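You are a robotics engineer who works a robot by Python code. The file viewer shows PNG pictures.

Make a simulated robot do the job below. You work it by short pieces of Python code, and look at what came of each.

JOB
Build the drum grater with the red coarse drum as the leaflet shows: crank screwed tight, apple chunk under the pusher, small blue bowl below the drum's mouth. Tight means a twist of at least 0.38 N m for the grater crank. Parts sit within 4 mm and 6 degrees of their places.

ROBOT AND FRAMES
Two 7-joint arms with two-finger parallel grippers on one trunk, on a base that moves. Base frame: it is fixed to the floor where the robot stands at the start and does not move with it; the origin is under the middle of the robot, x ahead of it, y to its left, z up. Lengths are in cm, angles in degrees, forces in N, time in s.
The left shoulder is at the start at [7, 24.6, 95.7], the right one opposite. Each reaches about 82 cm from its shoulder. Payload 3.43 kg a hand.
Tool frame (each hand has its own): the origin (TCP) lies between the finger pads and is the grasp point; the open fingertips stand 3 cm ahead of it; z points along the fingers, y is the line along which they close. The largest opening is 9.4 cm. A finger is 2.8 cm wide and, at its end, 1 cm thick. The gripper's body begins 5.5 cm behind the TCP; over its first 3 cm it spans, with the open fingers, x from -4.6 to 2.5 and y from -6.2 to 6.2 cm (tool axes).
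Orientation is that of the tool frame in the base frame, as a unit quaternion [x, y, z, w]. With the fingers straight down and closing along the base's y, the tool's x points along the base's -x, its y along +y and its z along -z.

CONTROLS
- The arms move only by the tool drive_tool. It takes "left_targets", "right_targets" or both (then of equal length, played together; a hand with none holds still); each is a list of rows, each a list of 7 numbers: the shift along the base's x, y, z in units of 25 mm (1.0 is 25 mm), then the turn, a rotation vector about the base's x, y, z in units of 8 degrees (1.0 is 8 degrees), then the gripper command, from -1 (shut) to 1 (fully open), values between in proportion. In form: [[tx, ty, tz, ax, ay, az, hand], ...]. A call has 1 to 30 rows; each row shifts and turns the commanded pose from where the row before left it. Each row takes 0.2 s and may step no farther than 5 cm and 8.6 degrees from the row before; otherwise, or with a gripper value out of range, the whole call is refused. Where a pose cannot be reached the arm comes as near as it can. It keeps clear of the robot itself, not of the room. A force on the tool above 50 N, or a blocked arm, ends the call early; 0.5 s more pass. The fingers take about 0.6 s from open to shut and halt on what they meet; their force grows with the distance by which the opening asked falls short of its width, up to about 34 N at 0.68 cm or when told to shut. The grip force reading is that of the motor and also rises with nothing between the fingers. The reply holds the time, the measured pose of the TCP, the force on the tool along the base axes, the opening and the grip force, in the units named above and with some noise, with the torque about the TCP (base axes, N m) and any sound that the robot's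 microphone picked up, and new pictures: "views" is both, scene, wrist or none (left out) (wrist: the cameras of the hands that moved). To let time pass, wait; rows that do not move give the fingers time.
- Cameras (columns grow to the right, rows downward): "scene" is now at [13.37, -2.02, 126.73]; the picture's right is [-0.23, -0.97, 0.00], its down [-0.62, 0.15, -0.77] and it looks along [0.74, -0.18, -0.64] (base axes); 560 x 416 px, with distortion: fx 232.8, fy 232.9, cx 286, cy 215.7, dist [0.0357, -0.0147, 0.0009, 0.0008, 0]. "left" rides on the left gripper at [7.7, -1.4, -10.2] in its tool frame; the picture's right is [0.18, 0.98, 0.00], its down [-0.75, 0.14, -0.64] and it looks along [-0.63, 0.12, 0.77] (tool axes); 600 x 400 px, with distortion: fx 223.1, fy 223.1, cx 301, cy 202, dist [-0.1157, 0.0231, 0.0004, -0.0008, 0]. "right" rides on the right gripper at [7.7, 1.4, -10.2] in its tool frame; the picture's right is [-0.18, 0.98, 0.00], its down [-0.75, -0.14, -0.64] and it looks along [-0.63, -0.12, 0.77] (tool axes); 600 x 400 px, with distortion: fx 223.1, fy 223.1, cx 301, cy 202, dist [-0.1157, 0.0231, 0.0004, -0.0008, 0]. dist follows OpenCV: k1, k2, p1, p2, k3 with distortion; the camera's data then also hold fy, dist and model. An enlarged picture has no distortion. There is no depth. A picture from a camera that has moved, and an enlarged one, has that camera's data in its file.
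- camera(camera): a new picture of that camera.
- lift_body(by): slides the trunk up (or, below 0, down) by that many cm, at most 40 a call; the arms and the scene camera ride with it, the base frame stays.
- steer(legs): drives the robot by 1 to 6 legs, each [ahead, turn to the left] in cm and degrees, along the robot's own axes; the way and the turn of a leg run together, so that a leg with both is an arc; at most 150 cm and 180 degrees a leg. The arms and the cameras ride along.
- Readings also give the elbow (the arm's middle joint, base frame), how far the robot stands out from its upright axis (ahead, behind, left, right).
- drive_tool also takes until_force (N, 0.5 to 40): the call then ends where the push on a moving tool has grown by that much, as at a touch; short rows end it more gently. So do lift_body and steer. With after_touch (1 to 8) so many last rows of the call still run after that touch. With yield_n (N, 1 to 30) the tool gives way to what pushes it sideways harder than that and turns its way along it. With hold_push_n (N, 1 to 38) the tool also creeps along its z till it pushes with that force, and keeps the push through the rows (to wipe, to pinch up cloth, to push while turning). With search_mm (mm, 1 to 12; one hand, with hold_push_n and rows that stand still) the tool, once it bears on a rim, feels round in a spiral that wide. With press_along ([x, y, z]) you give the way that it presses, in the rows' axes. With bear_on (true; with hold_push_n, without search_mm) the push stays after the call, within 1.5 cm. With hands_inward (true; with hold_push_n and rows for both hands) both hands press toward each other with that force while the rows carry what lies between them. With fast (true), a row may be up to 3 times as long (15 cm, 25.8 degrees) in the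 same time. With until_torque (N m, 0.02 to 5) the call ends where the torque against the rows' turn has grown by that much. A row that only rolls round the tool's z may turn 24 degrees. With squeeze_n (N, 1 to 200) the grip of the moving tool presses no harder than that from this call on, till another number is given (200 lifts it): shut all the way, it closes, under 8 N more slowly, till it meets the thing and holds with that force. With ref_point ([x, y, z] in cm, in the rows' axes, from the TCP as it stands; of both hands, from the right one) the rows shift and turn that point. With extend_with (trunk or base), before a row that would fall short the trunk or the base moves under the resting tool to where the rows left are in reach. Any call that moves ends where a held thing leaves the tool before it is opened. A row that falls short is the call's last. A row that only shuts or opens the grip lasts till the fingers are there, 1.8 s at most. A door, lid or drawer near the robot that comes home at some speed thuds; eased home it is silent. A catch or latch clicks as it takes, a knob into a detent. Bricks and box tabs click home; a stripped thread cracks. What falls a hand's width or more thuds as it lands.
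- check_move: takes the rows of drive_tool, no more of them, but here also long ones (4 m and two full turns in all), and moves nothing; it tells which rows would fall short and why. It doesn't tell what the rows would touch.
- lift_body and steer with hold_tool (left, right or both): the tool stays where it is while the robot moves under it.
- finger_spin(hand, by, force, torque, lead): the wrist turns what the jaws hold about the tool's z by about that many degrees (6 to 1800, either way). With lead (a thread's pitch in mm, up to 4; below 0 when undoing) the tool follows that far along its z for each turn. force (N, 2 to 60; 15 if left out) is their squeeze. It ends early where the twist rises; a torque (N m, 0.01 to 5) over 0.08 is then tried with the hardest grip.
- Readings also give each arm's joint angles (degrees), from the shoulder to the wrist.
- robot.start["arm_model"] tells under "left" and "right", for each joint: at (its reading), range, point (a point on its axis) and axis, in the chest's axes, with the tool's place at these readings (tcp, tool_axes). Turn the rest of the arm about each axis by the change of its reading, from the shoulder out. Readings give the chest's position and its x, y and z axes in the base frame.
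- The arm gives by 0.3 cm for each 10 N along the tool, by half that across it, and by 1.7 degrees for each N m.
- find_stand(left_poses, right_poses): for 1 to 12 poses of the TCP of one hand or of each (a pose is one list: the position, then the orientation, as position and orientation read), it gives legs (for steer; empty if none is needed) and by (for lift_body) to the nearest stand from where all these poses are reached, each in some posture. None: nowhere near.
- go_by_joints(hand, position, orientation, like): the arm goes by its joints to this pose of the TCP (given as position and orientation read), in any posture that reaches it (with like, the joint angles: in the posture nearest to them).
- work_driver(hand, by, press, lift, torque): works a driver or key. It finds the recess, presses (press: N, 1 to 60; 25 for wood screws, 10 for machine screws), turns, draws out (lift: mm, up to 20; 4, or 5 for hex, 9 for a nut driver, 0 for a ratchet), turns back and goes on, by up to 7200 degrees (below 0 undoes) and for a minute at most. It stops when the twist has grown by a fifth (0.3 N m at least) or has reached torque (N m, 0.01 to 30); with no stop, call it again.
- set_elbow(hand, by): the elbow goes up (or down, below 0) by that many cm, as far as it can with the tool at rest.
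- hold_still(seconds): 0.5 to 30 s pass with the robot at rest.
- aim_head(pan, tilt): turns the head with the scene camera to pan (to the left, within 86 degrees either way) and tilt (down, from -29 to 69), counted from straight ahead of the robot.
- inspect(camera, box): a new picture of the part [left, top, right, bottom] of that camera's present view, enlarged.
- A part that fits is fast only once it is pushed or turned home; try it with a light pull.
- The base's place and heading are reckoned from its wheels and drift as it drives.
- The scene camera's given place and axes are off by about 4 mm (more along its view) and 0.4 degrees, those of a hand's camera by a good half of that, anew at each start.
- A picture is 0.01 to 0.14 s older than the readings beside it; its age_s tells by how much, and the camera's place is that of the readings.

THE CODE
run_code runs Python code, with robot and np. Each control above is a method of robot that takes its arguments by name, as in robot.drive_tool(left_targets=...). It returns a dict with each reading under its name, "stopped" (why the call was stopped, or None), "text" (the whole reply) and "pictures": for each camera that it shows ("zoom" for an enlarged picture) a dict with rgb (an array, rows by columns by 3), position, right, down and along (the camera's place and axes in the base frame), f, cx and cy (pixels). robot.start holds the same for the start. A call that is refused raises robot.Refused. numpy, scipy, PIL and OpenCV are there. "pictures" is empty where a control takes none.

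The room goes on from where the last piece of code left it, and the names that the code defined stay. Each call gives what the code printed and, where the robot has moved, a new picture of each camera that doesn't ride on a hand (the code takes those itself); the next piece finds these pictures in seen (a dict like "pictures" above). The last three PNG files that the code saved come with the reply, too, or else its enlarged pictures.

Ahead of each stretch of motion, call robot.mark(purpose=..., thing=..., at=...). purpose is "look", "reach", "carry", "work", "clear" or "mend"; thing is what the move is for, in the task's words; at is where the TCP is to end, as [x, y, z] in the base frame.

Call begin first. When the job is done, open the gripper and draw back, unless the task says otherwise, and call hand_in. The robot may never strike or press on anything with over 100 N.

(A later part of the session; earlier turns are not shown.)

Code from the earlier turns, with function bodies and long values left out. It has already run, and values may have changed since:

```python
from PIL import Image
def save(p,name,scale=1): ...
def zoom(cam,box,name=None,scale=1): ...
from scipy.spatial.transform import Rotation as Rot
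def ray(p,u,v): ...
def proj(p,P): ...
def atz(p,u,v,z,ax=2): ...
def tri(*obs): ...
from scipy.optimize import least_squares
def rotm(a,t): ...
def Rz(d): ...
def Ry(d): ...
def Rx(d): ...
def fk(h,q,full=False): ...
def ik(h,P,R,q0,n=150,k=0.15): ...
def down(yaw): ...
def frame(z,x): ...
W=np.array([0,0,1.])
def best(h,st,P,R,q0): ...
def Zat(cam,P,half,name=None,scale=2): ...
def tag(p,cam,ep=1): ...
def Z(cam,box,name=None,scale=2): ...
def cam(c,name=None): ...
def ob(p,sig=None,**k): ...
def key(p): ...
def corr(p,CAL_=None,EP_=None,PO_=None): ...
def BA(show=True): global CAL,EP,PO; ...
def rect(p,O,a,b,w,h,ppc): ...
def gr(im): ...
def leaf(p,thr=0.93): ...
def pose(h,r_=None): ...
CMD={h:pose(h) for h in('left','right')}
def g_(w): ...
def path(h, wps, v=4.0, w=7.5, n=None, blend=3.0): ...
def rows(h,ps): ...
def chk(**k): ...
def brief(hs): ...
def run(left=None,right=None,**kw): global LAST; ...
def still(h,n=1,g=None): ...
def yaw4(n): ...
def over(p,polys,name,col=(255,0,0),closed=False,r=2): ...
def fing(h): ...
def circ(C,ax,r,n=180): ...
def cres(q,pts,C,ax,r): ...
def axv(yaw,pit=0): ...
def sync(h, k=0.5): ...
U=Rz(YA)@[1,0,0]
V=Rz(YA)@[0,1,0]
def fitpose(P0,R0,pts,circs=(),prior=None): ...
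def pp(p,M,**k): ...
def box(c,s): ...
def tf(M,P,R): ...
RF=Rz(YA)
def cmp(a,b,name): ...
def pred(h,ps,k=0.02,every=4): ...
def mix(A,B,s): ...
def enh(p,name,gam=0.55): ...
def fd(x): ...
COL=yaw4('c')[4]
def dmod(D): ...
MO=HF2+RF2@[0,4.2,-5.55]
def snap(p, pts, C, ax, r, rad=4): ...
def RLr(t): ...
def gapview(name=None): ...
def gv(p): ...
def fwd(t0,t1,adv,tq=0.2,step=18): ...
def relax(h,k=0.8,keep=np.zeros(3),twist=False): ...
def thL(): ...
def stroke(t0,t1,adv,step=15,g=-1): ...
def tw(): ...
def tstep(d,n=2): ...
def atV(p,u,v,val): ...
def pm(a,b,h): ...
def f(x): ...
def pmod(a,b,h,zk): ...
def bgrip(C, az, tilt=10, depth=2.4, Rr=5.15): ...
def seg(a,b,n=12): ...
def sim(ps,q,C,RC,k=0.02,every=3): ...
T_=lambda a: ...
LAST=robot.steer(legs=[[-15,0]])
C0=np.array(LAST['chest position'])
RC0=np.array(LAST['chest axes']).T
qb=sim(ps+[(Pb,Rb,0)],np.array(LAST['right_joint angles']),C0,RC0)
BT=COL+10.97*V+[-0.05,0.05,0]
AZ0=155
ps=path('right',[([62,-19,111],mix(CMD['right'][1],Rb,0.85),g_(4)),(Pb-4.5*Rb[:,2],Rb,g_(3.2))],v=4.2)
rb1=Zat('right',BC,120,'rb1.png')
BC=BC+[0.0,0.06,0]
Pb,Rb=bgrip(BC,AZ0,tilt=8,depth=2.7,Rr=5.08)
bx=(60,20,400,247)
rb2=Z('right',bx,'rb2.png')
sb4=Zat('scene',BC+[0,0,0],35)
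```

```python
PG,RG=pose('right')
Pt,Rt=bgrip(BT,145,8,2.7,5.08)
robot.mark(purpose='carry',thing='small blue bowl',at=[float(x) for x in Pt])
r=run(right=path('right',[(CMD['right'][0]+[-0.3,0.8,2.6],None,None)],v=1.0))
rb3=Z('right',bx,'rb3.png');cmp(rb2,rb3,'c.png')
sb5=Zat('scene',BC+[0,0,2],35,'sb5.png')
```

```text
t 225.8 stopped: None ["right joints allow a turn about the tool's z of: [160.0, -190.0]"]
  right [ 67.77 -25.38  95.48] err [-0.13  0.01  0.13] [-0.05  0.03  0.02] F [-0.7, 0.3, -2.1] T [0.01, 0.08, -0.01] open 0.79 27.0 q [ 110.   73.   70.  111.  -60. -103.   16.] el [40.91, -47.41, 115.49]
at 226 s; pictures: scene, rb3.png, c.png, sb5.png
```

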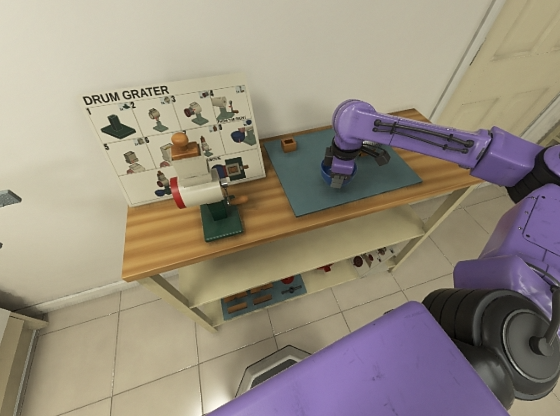

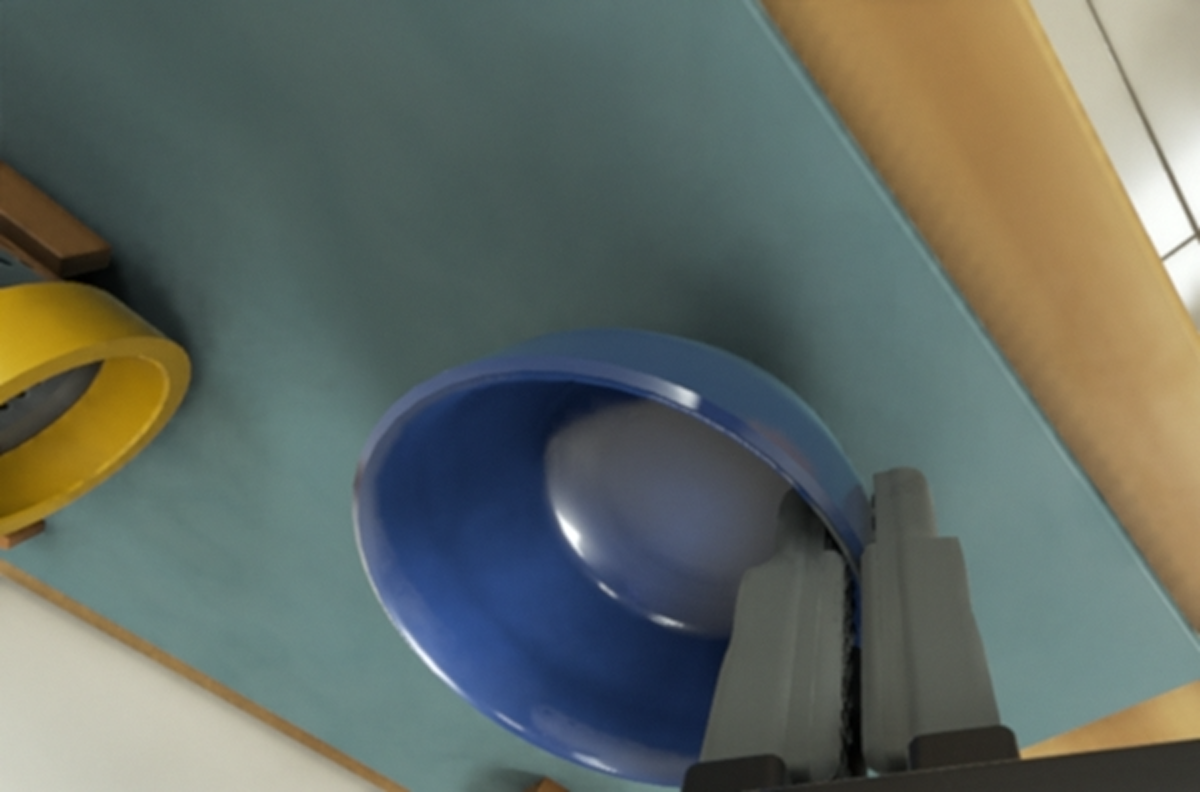

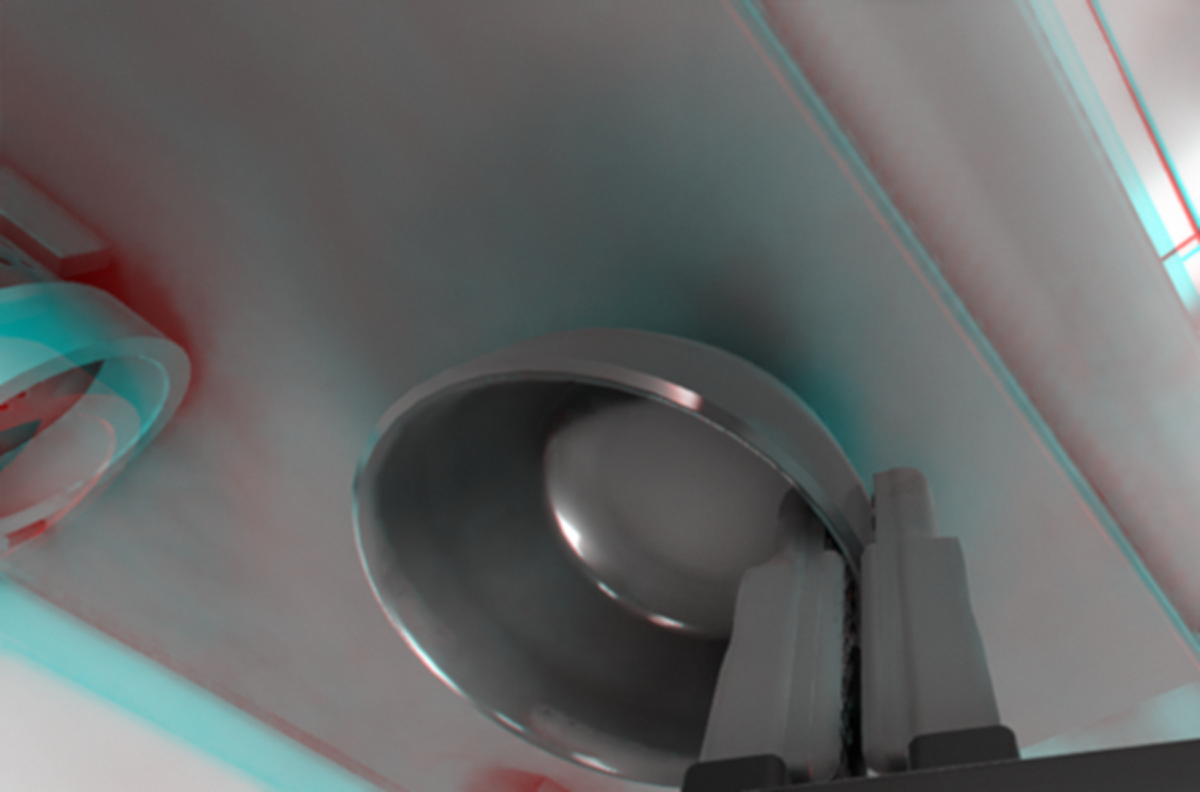

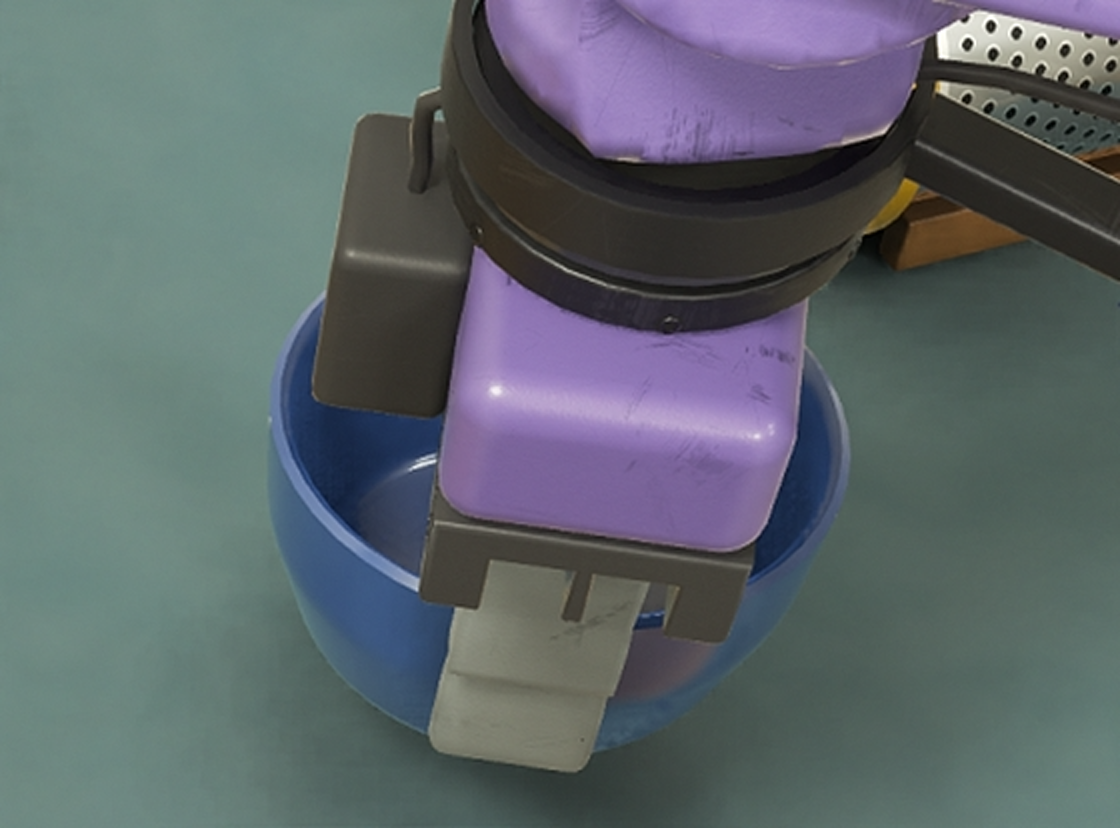

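```python
P0,R0=pose('right')
t1=[(353,490),(368,440),(420,385),(480,361),(560,356),(640,371),(720,408),(790,465),(840,525),(365,575),(410,650),(480,715),(560,759),(650,783)]
t2=[(320,298),(285,350),(271,420),(290,485),(345,545),(410,590),(670,626),(765,582),(830,520),(850,450),(835,385),(808,348)]
Pw,Rw=fitpose(BC+P0-PG,np.eye(3),[],[(rb3,[0,0,0],W,5.33,t1),(sb5,[0,0,0],W,5.33,t2)],prior=[1,1,1,3,3,.1])
print(Pw,np.degrees(Rot.from_matrix(Rw).as_rotvec()),Pw-P0)
BIN=R0.T@(Pw-P0)
Rt=Rz(-10)@Rb
G=lambda C,R=Rt:np.array(C,float)-R@BIN
ps=path('right',[(G([58.8,-3,95.0],Rb),Rb,None),(G([58.0,18.5,94.9]),Rt,None),(G([60.5,21.3,94.7]),Rt,None),(G([64.0,21.2,94.0]),Rt,None)],v=3.2,blend=3)
pe=path('right',[(G(BT),Rt,None)])[-1:]
print(len(ps));chk(right=ps+pe);_=sim(ps+pe,np.array(LAST['right_joint angles']),C0,RC0,every=2)
```

```text
fit rms 1.9 max 5.4
[ 72.6  -27.45  94.97] [ 0.41 -2.8   0.  ] [ 4.83 -2.07 -0.51]
21
every row is in reach
1 [ 66.4  -22.75  95.36] [ 111.   71.   70.  114.  -60. -103.   21.] 0.0 el [ 42. -47. 116.] fore 28.7 cam 34.6 body 21.6
3 [ 63.39 -17.46  95.4 ] [ 112.   66.   69.  120.  -59. -102.   31.] 0.0 el [ 44. -45. 117.] fore 23.8 cam 30.0 body 16.9
5 [ 60.38 -12.18  95.43] [ 113.   58.   69.  123.  -58. -100.   41.] 0.0 el [ 46. -42. 118.] fore 19.6 cam 26.0 body 13.1
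7 [57.37 -6.89 95.47] [113.  48.  69. 124. -56. -98.  50.] 0.0 el [ 49. -38. 120.] fore 16.6 cam 22.9 body 9.6
9 [54.59 -1.54 95.5 ] [114.  37.  70. 123. -54. -96.  58.] 0.0 el [ 51. -33. 122.] fore 15.3 cam 21.0 body 6.2
11 [53.89  4.38 95.48] [113.  24.  72. 114. -52. -94.  63.] 0.0 el [ 52. -27. 123.] fore 14.1 cam 18.8 body 4.8
13 [53.79 10.46 95.46] [112.  12.  72. 103. -49. -94.  66.] 0.0 el [ 52. -21. 123.] fore 13.7 cam 17.9 body 4.2
15 [53.69 16.54 95.43] [111.  -0.  73.  89. -46. -95.  67.] 0.0 el [ 51. -15. 122.] fore 13.5 cam 17.7 body 4.5
17 [54.68 22.18 95.32] [108. -12.  73.  71. -43. -98.  66.] 0.0 el [ 49.  -9. 120.] fore 13.2 cam 16.7 body 6.6
19 [58.61 24.11 94.71] [ 103.  -17.   73.   56.  -43. -101.   58.] 0.0 el [ 49.  -7. 118.] fore 10.7 cam 13.1 body 4.6
21 [62.75 22.57 92.51] [  99.  -16.   72.   51.  -47. -100.   52.] 0.0 el [ 49.  -7. 116.] fore 7.0 cam 8.3 body 1.8
at 226 s; pictures: scene
```

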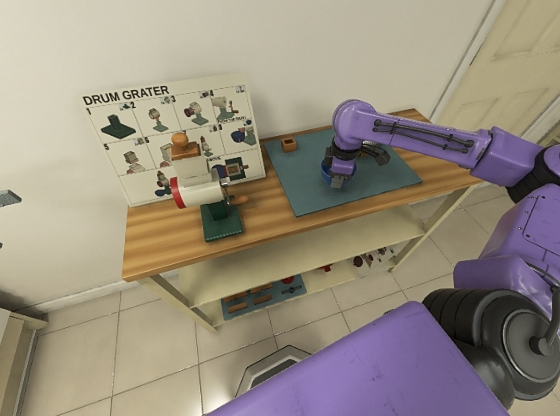

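```python
r=run(right=ps)
lC=Zat('left',[63,20,101],150,'lC.png')
rC=Z('right',bx,'rC.png')
lC2=Zat('left',[65,20,91],70,'lC2.png')
```

```text
t 230.6 stopped: None ["right joints allow a turn about the tool's z of: [100.0, -240.0]"]
  right [59.33 24.05 94.7 ] err [-0.28 -0.03  0.19] [-0.21 -0.1  -0.23] F [-0.3, 0.4, -2.3] T [0.06, 0.06, -0.01] open 0.76 26.4 q [ 103.  -17.   74.   55.  -44. -102.   58.] el [48.71, -6.7, 117.44]
at 231 s; pictures: scene, lC.png, rC.png, lC2.png
```

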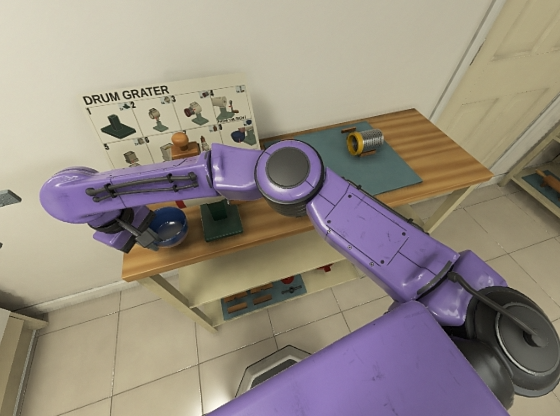

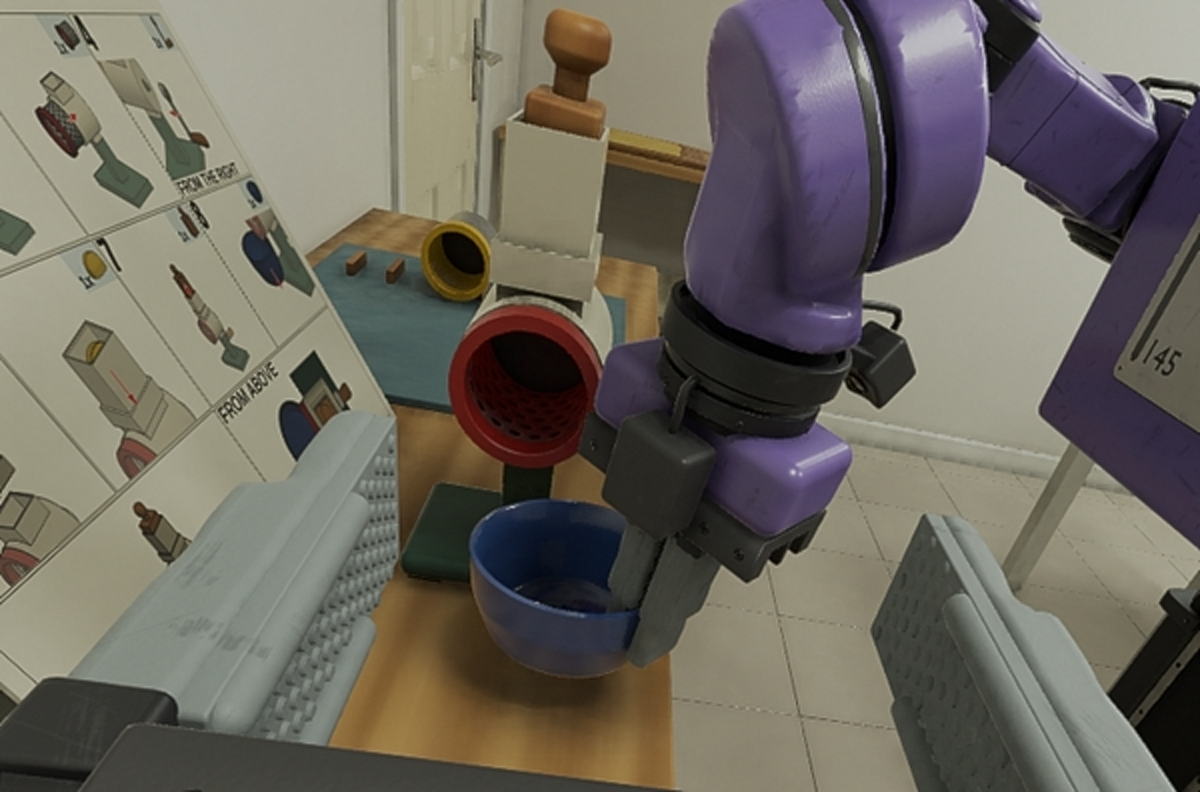

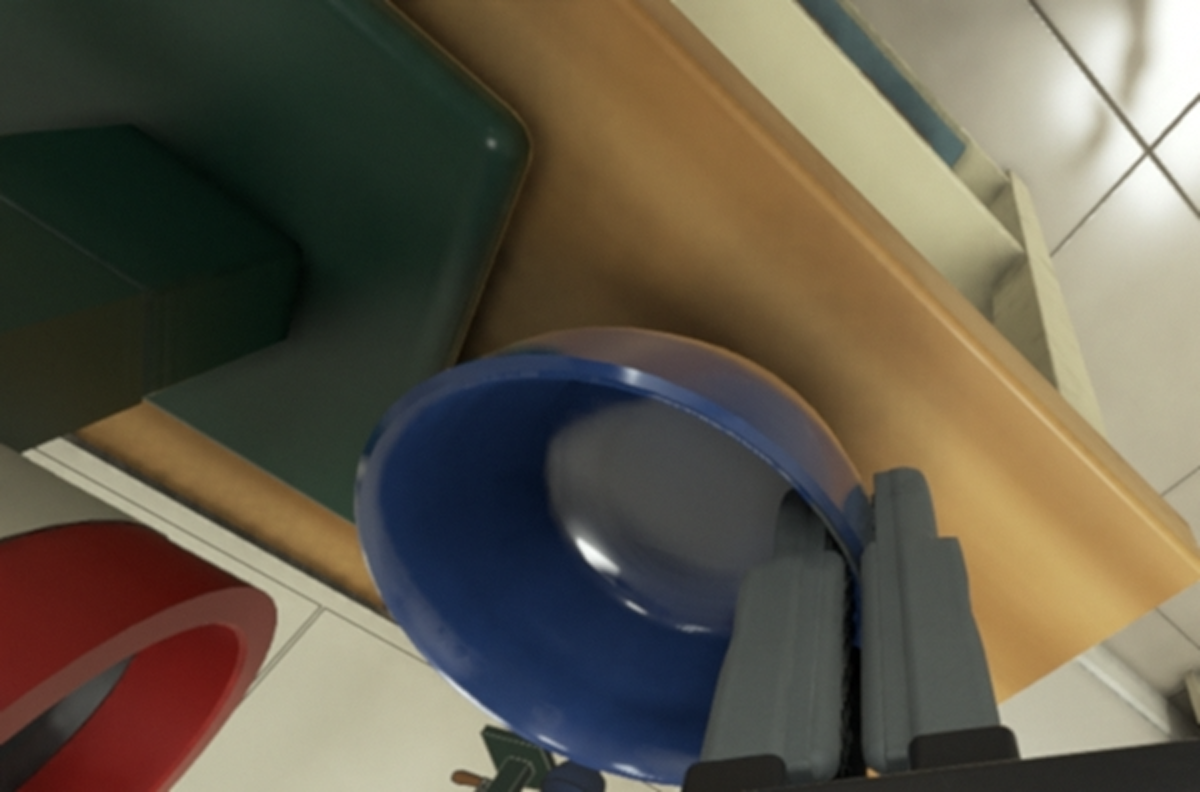

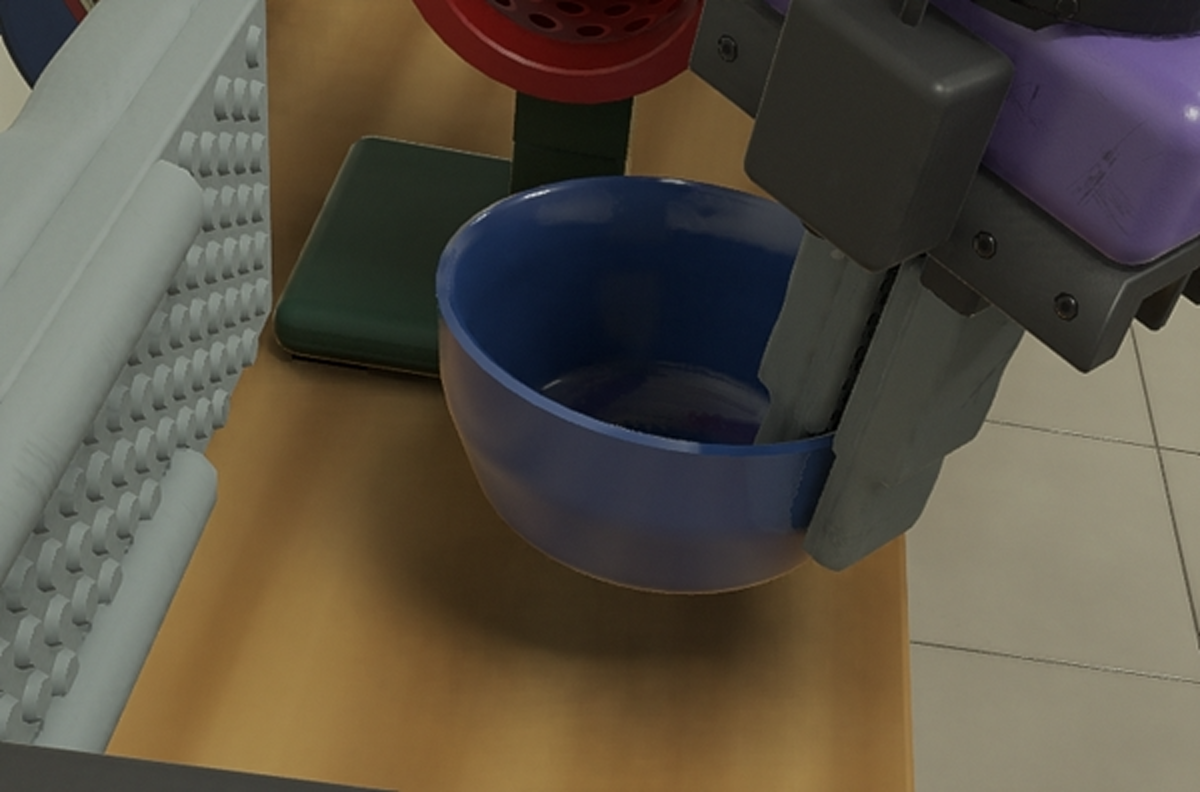

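```python
P0,R0=pose('right')
t3=[(436,285),(447,243),(490,205),(550,183),(620,176),(700,183),(770,201),(450,335),(500,385),(570,422),(650,446),(740,456),(825,449)]
t1c=[(354,495),(369,440),(420,386),(480,361),(560,356),(640,371),(720,408),(790,465),(840,525),(367,575),(415,650),(483,715),(560,758),(650,782)]
Pw,Rw=fitpose(P0+R0@BIN,np.eye(3),[],[(rC,[0,0,0],W,5.33,t1c),(lC2,[0,0,0],W,5.33,t3)],prior=[1,1,1,5,5,.1])
print('bowl',Pw,np.degrees(Rot.from_matrix(Rw).as_rotvec()),Pw-P0-R0@BIN)
tr=[(0,712),(80,661),(160,617),(220,593),(255,589),(276,615),(262,665),(220,730),(180,785)]
tl=[(412,0),(450,48),(510,88),(570,102),(630,97),(685,72)]
Pg,Rg=fitpose(MO+1.62*V,RF,[],[(rC,[0,0,0],[0,1,0],3.82,tr),(lC2,[0,0,0],[0,1,0],3.82,tl),(lC,[0,0,0],[0,1,0],3.82,[(448,385),(462,340),(465,435)])],prior=[1,1,1,.1,.1,.1])
print('ring',Pg,Pg-MO-1.62*V)
print('col foot by right cam',[atz(corr(rC),*uv,88.2) for uv in((133,124),(301,248),(288,338))])
# gripper rail ends in tool frame
q=corr(lC2)
for uv in((690,68),(1088,372)):
    o,d=ray(q,*uv);o=R0.T@(o-P0);d=R0.T@d;print(o+d*(-5.5-o[2])/d[2])
```

```text
fit rms 3.8 max 12.3
bowl [63.72 21.2  94.37] [-0.13 -2.93 -0.  ] [0.01 0.05 0.16]
fit rms 3.95 max 8.8
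ring [ 67.59  16.47 100.04] [ 0.13  0.08 -0.12]
col foot by right cam [array([66.49,  7.15, 88.2 ]), array([66.3 , 10.71, 88.2 ]), array([68.98, 10.99, 88.2 ])]
[-2.31 -4.58 -5.5 ]
[-2.2  4.9 -5.5]
at 231 s; pictures: none, as the robot has not moved
```

```python
M_=[circ(Pw,Rw[:,2],5.33),circ(Pg,V,3.82),circ(Pw-2.15*Rw[:,2],Rw[:,2],5.14),circ(Pw-4.8*Rw[:,2],Rw[:,2],4.17)]
over(rC,M_,'o1.png');over(lC2,M_,'o2.png')
```

```text
at 231 s; pictures: o1.png, o2.png
```

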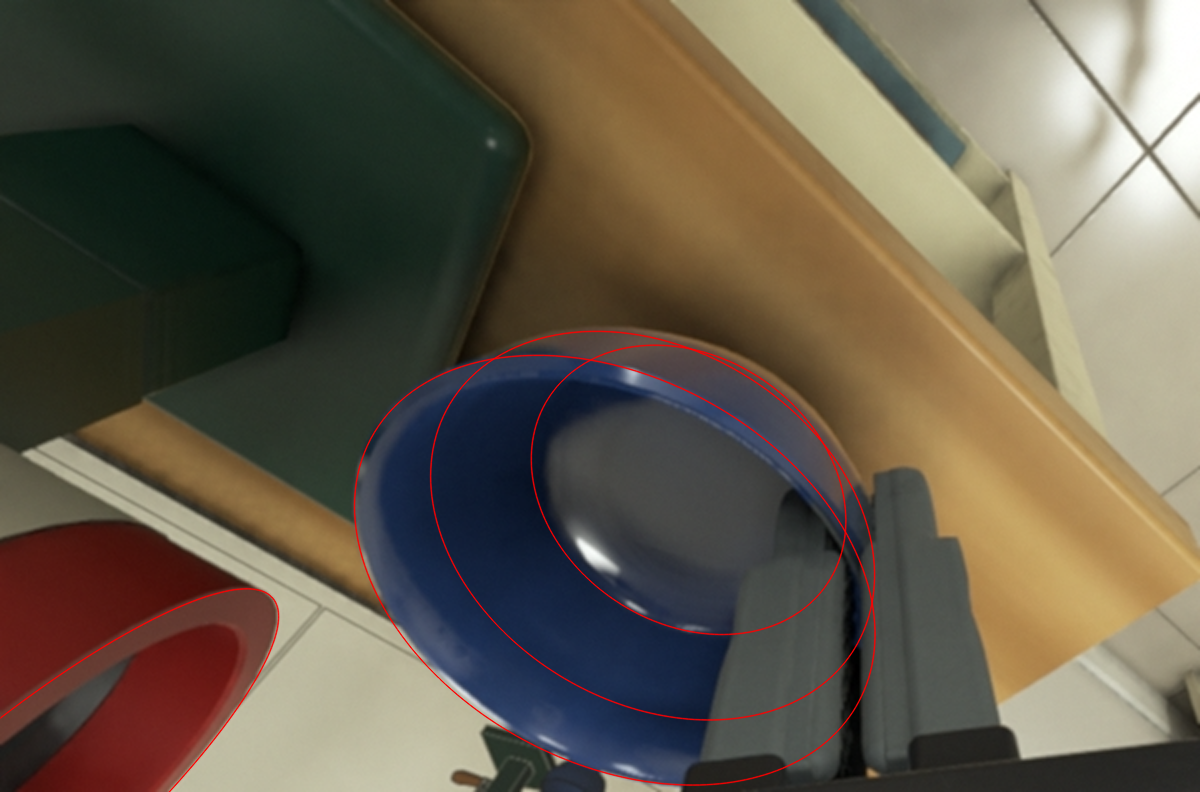

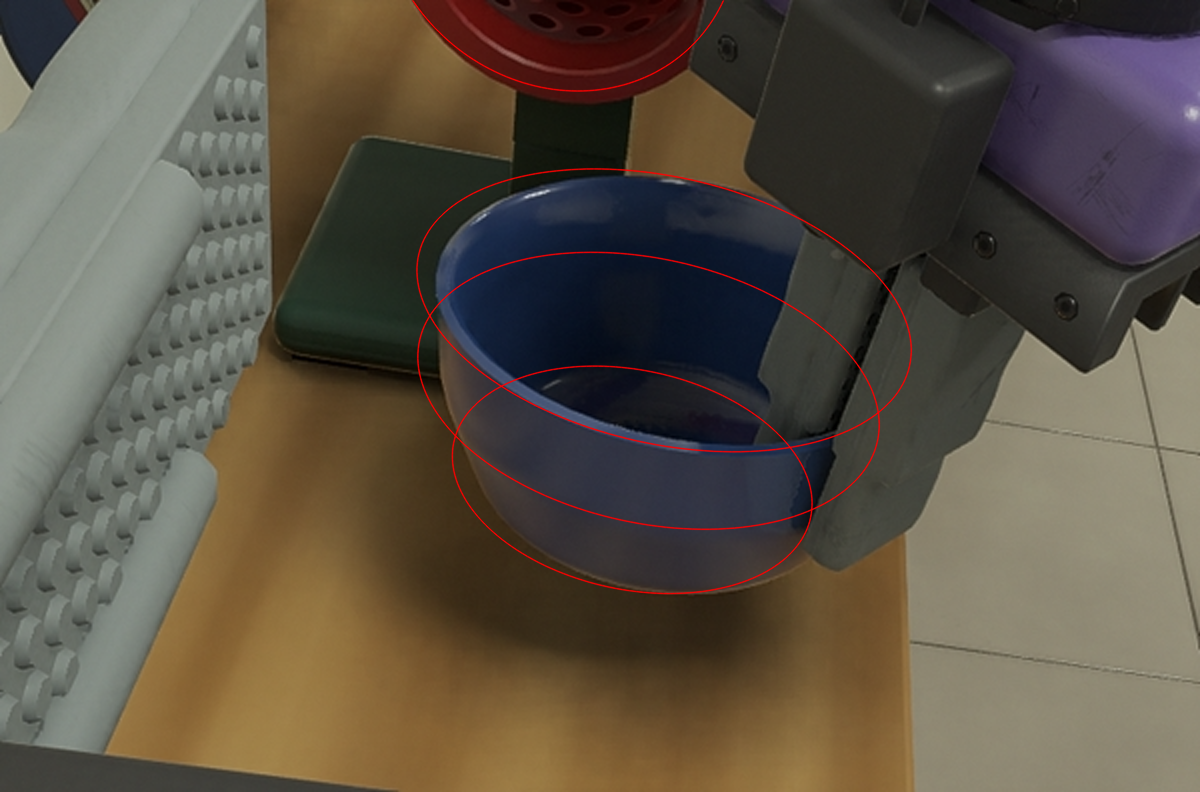

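```python
sync('right',0.7)
BIN=R0.T@(Pw-[0,0,0.08]-P0)
Rt2=Ry(2.2)@CMD['right'][1]
BT=np.array([67.35,19.75,92.0])
Ph=BT+0.5*W-Rt2@BIN
ps=path('right',[(Ph,Rt2,None)],v=1.0)
_=sim(ps,np.array(LAST['right_joint angles']),C0,RC0,every=9)
robot.mark(purpose='carry',thing='small blue bowl',at=[float(x) for x in Ph-0.5*W])
r=run(right=ps,until_force=4)
rD=Z('right',(30,20,400,267),'rD.png')
lD=Zat('left',[67,19,94.5],80,'lD.png')
sD=Zat('scene',[66,16,90],45,'sD.png')
```

```text
6 [62.97 22.6  93.08] [  98.  -17.   74.   47.  -45. -103.   51.] 0.0 el [ 49.  -7. 116.] fore 6.5 cam 8.0 body 2.0
t 233.0 stopped: None ["right joints allow a turn about the tool's z of: [130.0, -230.0]"]
  right [63.13 22.47 93.06] err [ 0.16 -0.13 -0.02] [ 0.1  -0.07 -0.05] F [-0.8, 0.4, -0.7] T [0.04, 0.06, -0.01] open 0.76 26.5 q [  98.  -16.   75.   48.  -46. -103.   51.] el [49.46, -7.17, 115.46]
at 233 s; pictures: scene, rD.png, lD.png, sD.png
```

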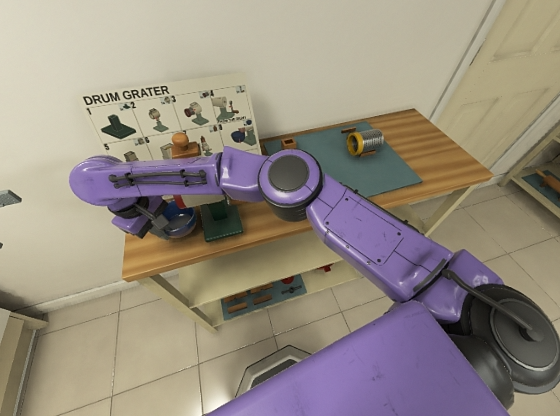

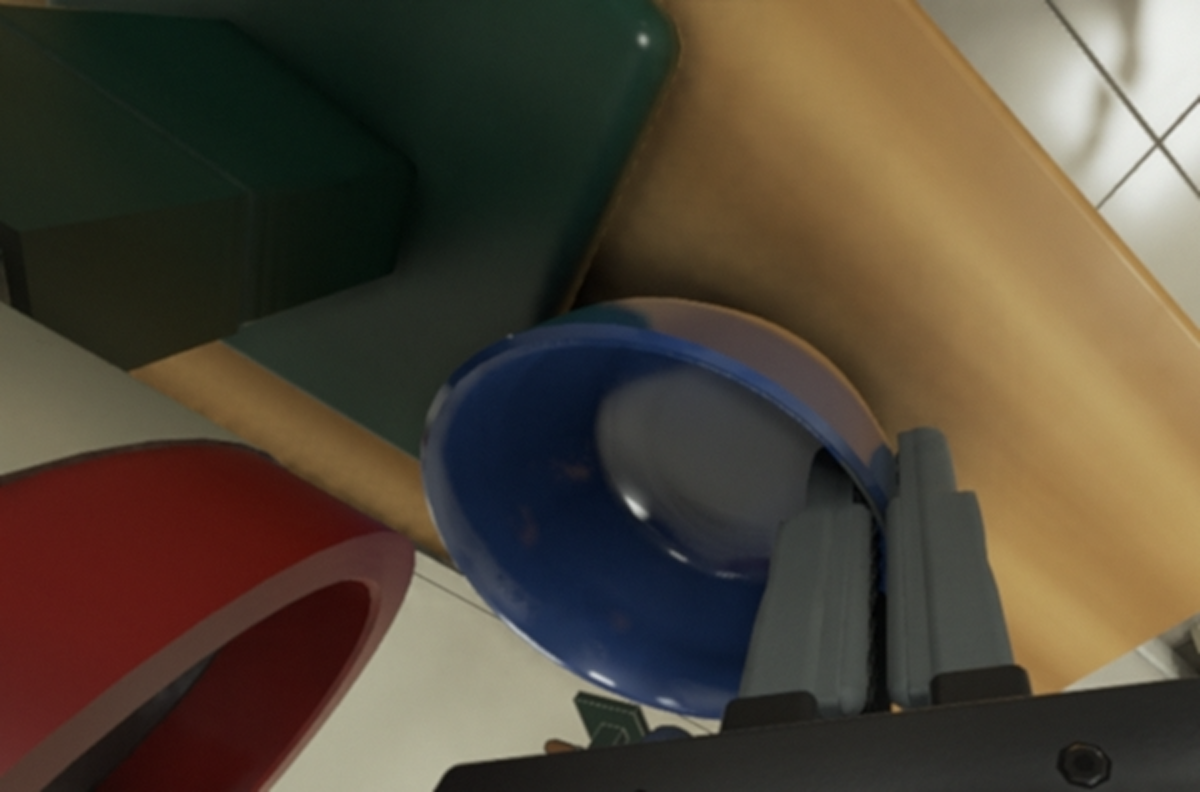

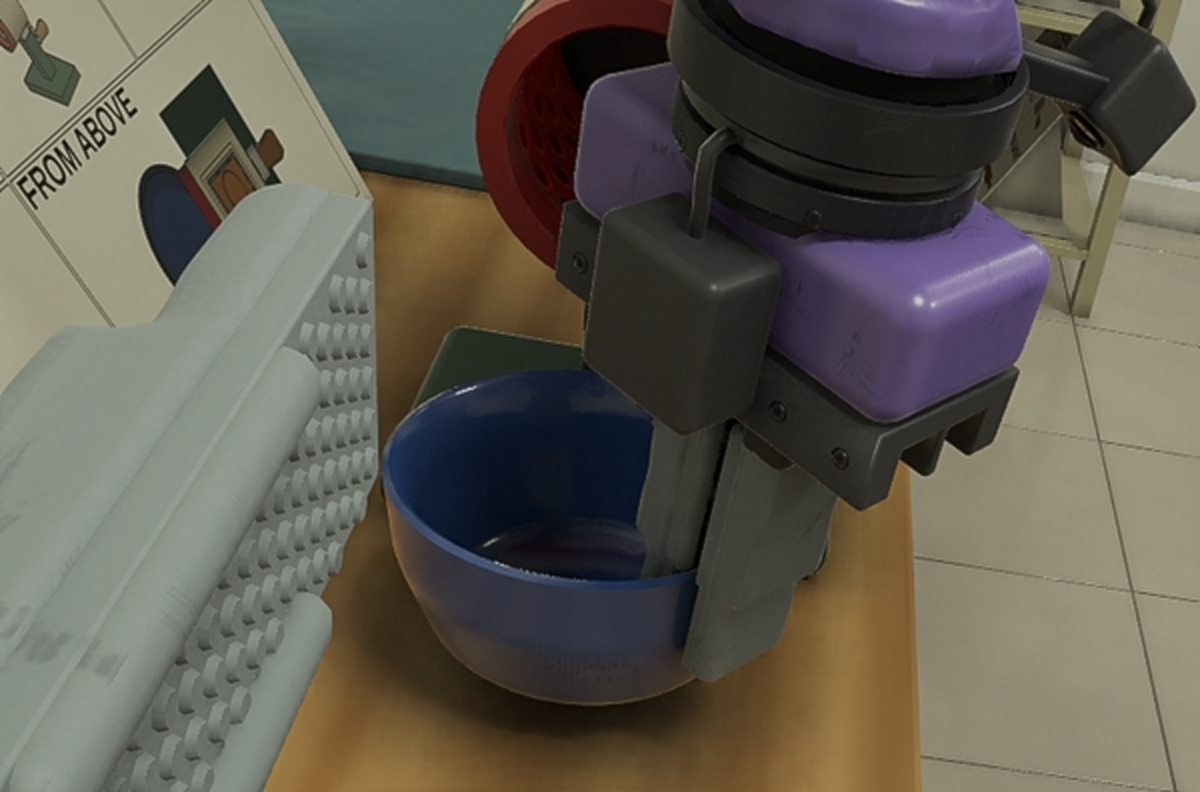

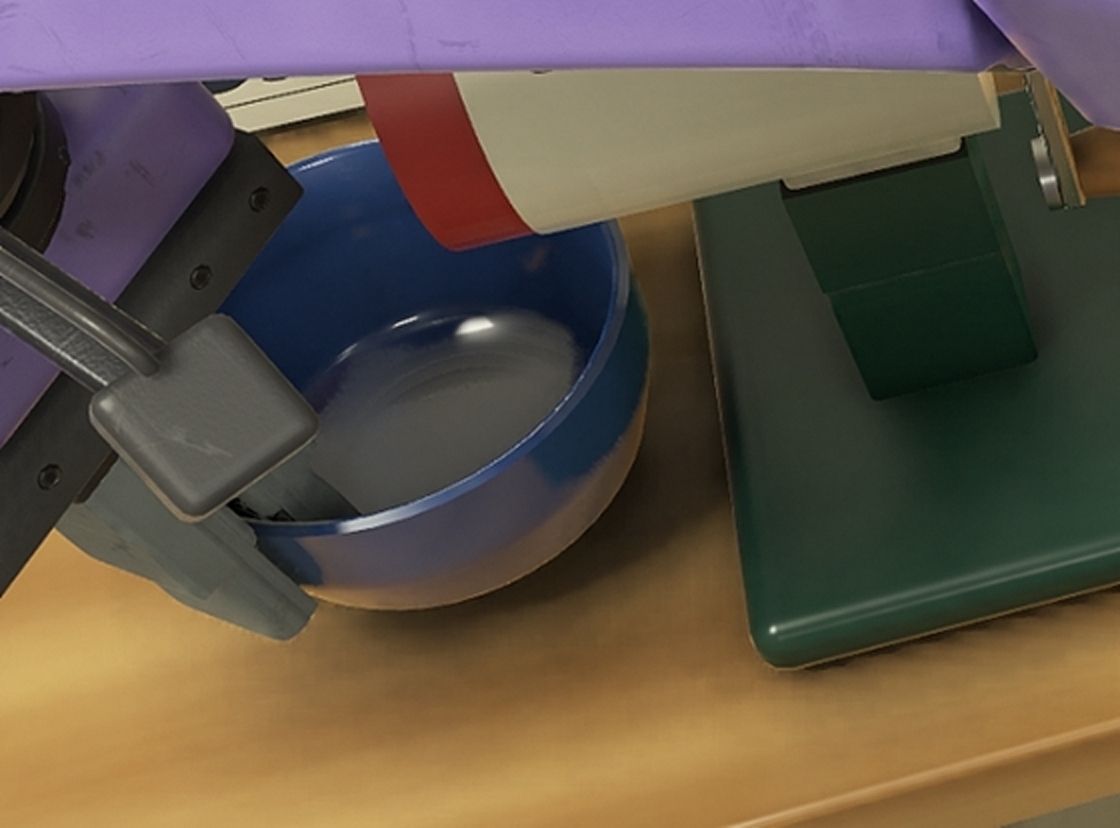

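```python
D=[(rD,[(0,772),(90,695),(200,625),(300,566),(360,536),(395,532),(415,553),(402,602),(360,675),(300,755)],[(420,455),(433,405),(470,360),(530,332),(600,323),(680,337),(750,368),(820,421),(865,475),(432,530),(475,595),(540,655),(620,698),(700,716)],{(-1,-1):(228,20),(-1,1):(417,165),(1,1):(395,272)}),
(lD,[(476,130),(487,75),(510,38),(485,185),(515,235),(548,264)],[(383,470),(395,430),(440,393),(500,374),(560,369),(395,508),(440,550),(510,578),(600,591),(680,583)],{}),
(sD,[(357,77),(375,135),(405,195),(440,243)],[(290,167),(330,150),(375,140),(620,225),(631,275),(615,350),(570,415),(500,475),(420,515),(340,533),(275,535)],{(-1,1):(873,401),(-1,-1):(1038,358)})]
def jfit(D,z0=92.5,tp=3):
    def f(x):
        B=x[:3];ax=Rx(x[3])@Ry(x[4])@W;o=[]
        for i,(p,tr,tb,pc) in enumerate(D):
            q=corr(p);c=x[9+6*i:15+6*i];Rr=Rot.from_rotvec(np.radians(c[3:])).as_matrix()
            q.update(position=q['position']+c[:3],right=Rr@q['right'],down=Rr@q['down'],along=Rr@q['along'])
            if tr:o.append(cres(q,tr,MO+1.62*V,V,3.82)/1.5)
            o.append(cres(q,tb,B,ax,x[5])/1.5)
            for (a,b),uv in pc.items():
                X=COL+a*x[6]*U+b*x[7]*V;X[2]=x[8];o.append((proj(q,X)[0]-uv)/q['f']*1000/2)
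            o.append(c/np.array([.25,.25,.2,.25,.25,.25]))
        o.append([(x[5]-5.33)/.05,(x[6]-1.55)/.2,(x[7]-1.83)/.1,(x[8]-88.1)/.2,x[3]/tp,x[4]/tp])
        return np.concatenate(o)
    s=least_squares(f,np.r_[67.3,19.7,z0,0,0,5.33,1.55,1.83,88.1,np.zeros(6*len(D))],loss='soft_l1',f_scale=1.5)
    print('rms',np.sqrt(np.mean(s.fun**2)).round(2),s.x[:9],'\ncams',s.x[9:].reshape(-1,6));print('bowl from COL (U,V,W)',RF.T@(s.x[:3]-COL),'from ring',RF.T@(s.x[:3]-MO-1.62*V));return s.x
xj=jfit(D)
```

```text
rms 1.04 [67.35 19.53 92.68 -0.57 -0.66  5.23  1.41  1.85 87.93] 
cams [[ 0.06 -0.17  0.05 -0.29  0.13 -0.14]
 [ 0.03 -0.12  0.22 -0.12 -0.17  0.  ]
 [-0.11 -0.01  0.08 -0.05 -0.13 -0.09]]
bowl from COL (U,V,W) [ 0.15 10.85 -2.59] from ring [ 0.12  3.15 -7.48]
at 233 s; pictures: none, as the robot has not moved
```

```python
P1=CMD['right'][0]-0.13*U+0.15*V
ps=path('right',[(P1-0.3*W,None,None),(P1-1.3*W,None,None)],v=0.17,blend=0.05)
r=run(right=ps,until_force=2.5)
lE=Zat('left',[67,19,94.5],80,'lE.png')
sE=Zat('scene',[66,16,90],45,'sE.png')
rE=Z('right',(30,20,400,267));cmp(rD,rE,'c.png')
```

```text
t 235.6 stopped: stopped in row 10 (right hand): the force on the tool changed by as much as was asked; the commanded pose now lies on the row's line, as far along as the tool got ["right joints allow a turn about the tool's z of: [130.0, -230.0]", "stopped in row 10 (right hand): the force on the tool changed by as much as was asked; the commanded pose now lies on the row's line, as far along as the tool got"]
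  right [62.8  22.75 92.  ] err [-0.03  0.01  0.22] [ 0.16 -0.17 -0.04] F [0.3, -0.1, -1.3] T [0.05, 0.06, 0.0] open 0.76 26.5 q [  97.  -17.   74.   48.  -46. -102.   51.] el [49.04, -6.74, 115.35]
at 236 s; pictures: scene, lE.png, sE.png, c.png
```

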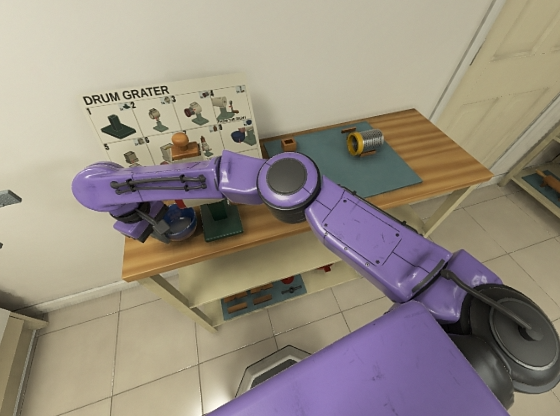

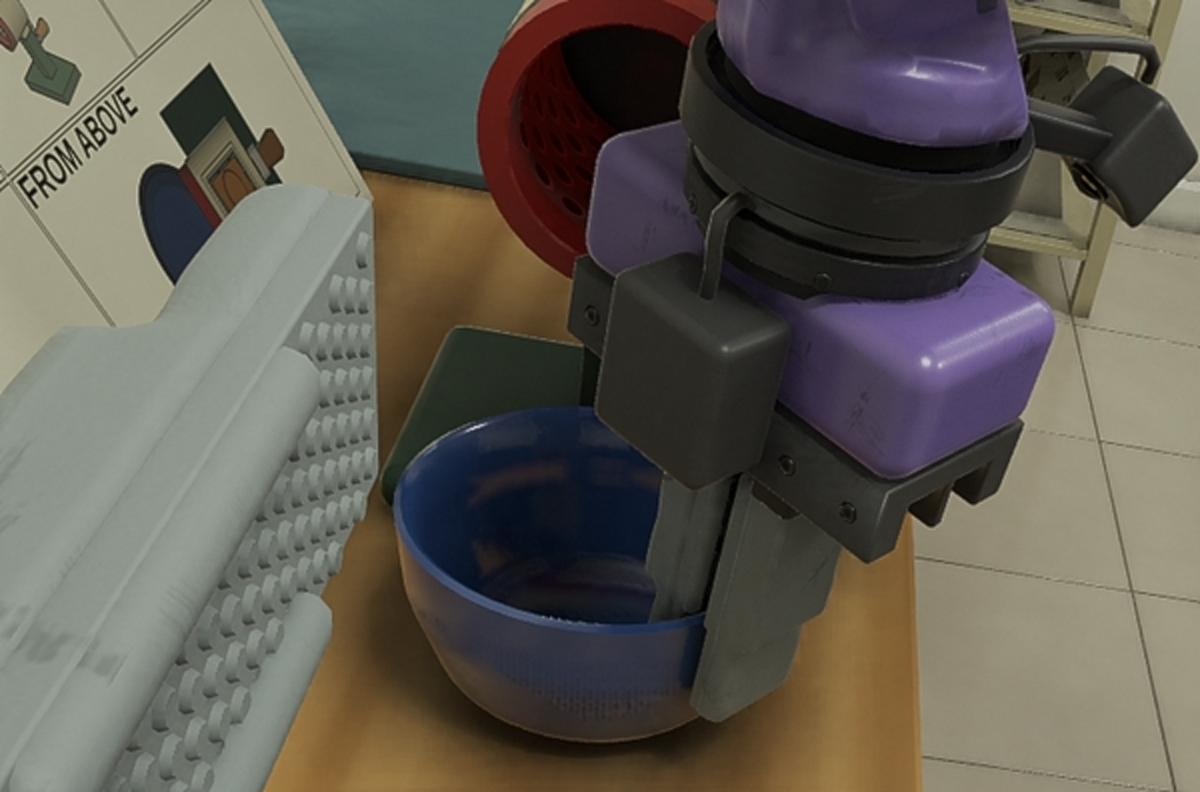

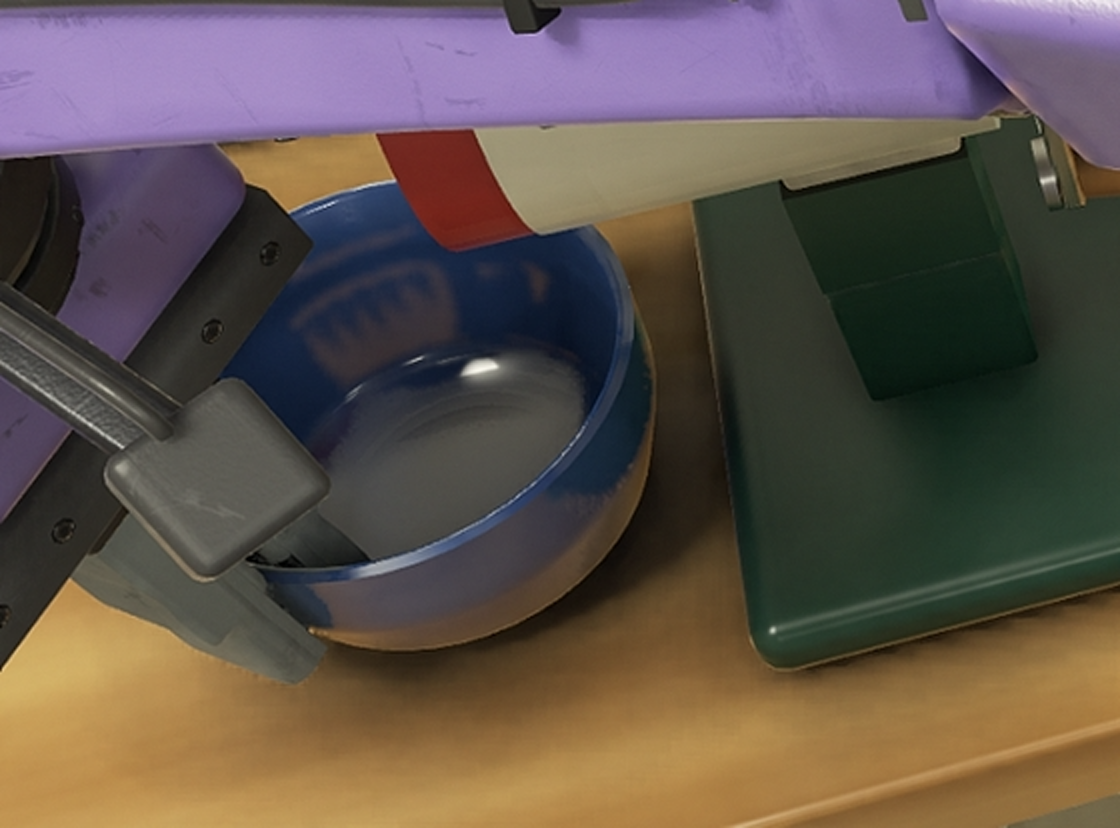

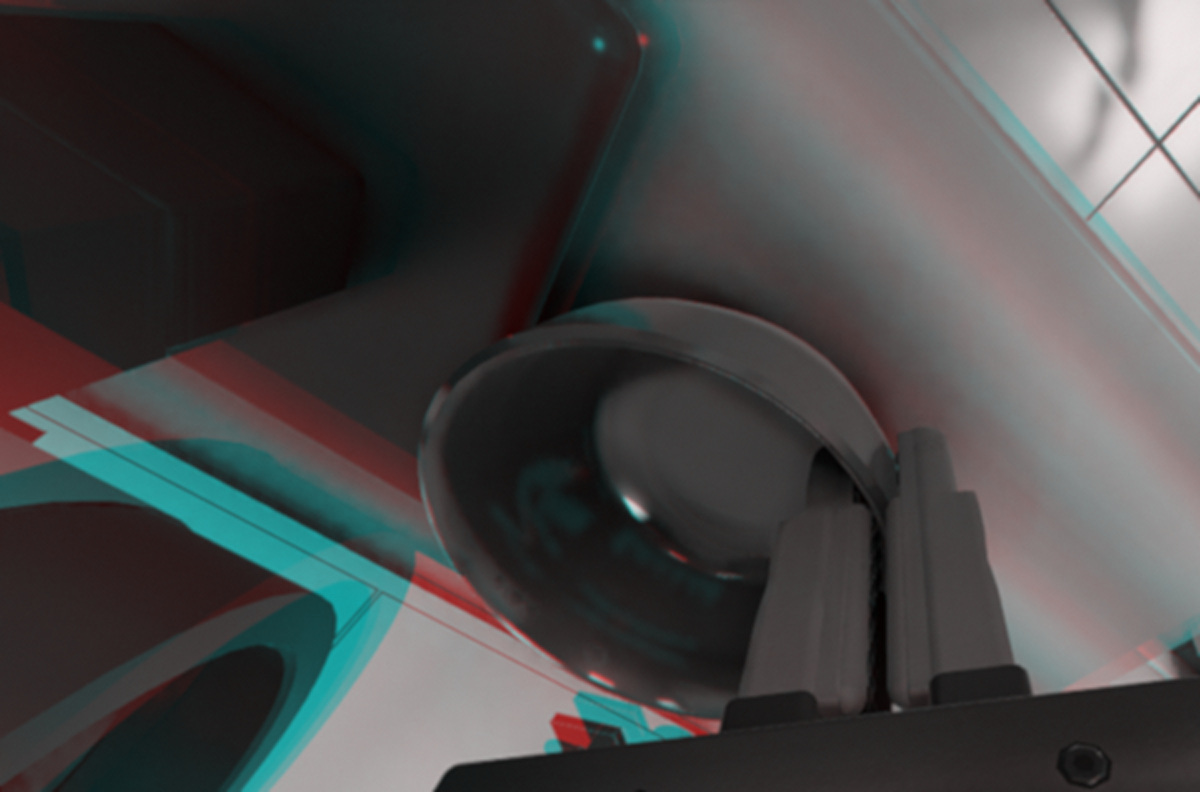

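```python
D2=[(lE,D[1][1],[(393,510),(405,468),(450,431),(510,411),(570,406),(405,548),(450,590),(520,620),(610,634),(690,626)],{}),
(sE,D[2][1],[(290,212),(335,192),(385,181),(595,228),(625,268),(636,320),(620,392),(575,460),(505,520),(425,561),(345,579),(280,582)],D[2][3])]
_=jfit(D[1:]);_=jfit(D2,91.7)
Image.fromarray(rE['rgb']).save('rE.png')
```

```text
rms 0.31 [67.21 19.61 92.8  -0.95  1.38  5.32  1.52  1.85 88.14] 
cams [[ 0.04 -0.05  0.2  -0.18 -0.05  0.01]
 [ 0.   -0.    0.06 -0.06 -0.07 -0.02]]
bowl from COL (U,V,W) [ 0.01 10.94 -2.47] from ring [-0.02  3.23 -7.36]
rms 0.28 [66.85 19.86 91.79 -0.82  0.83  5.32  1.52  1.85 88.15] 
cams [[ 0.05 -0.08  0.19 -0.19 -0.02  0.02]
 [-0.01 -0.    0.06 -0.06 -0.08 -0.02]]
bowl from COL (U,V,W) [-0.32 11.22 -3.48] from ring [-0.35  3.52 -8.37]
at 236 s; pictures: rE.png
```

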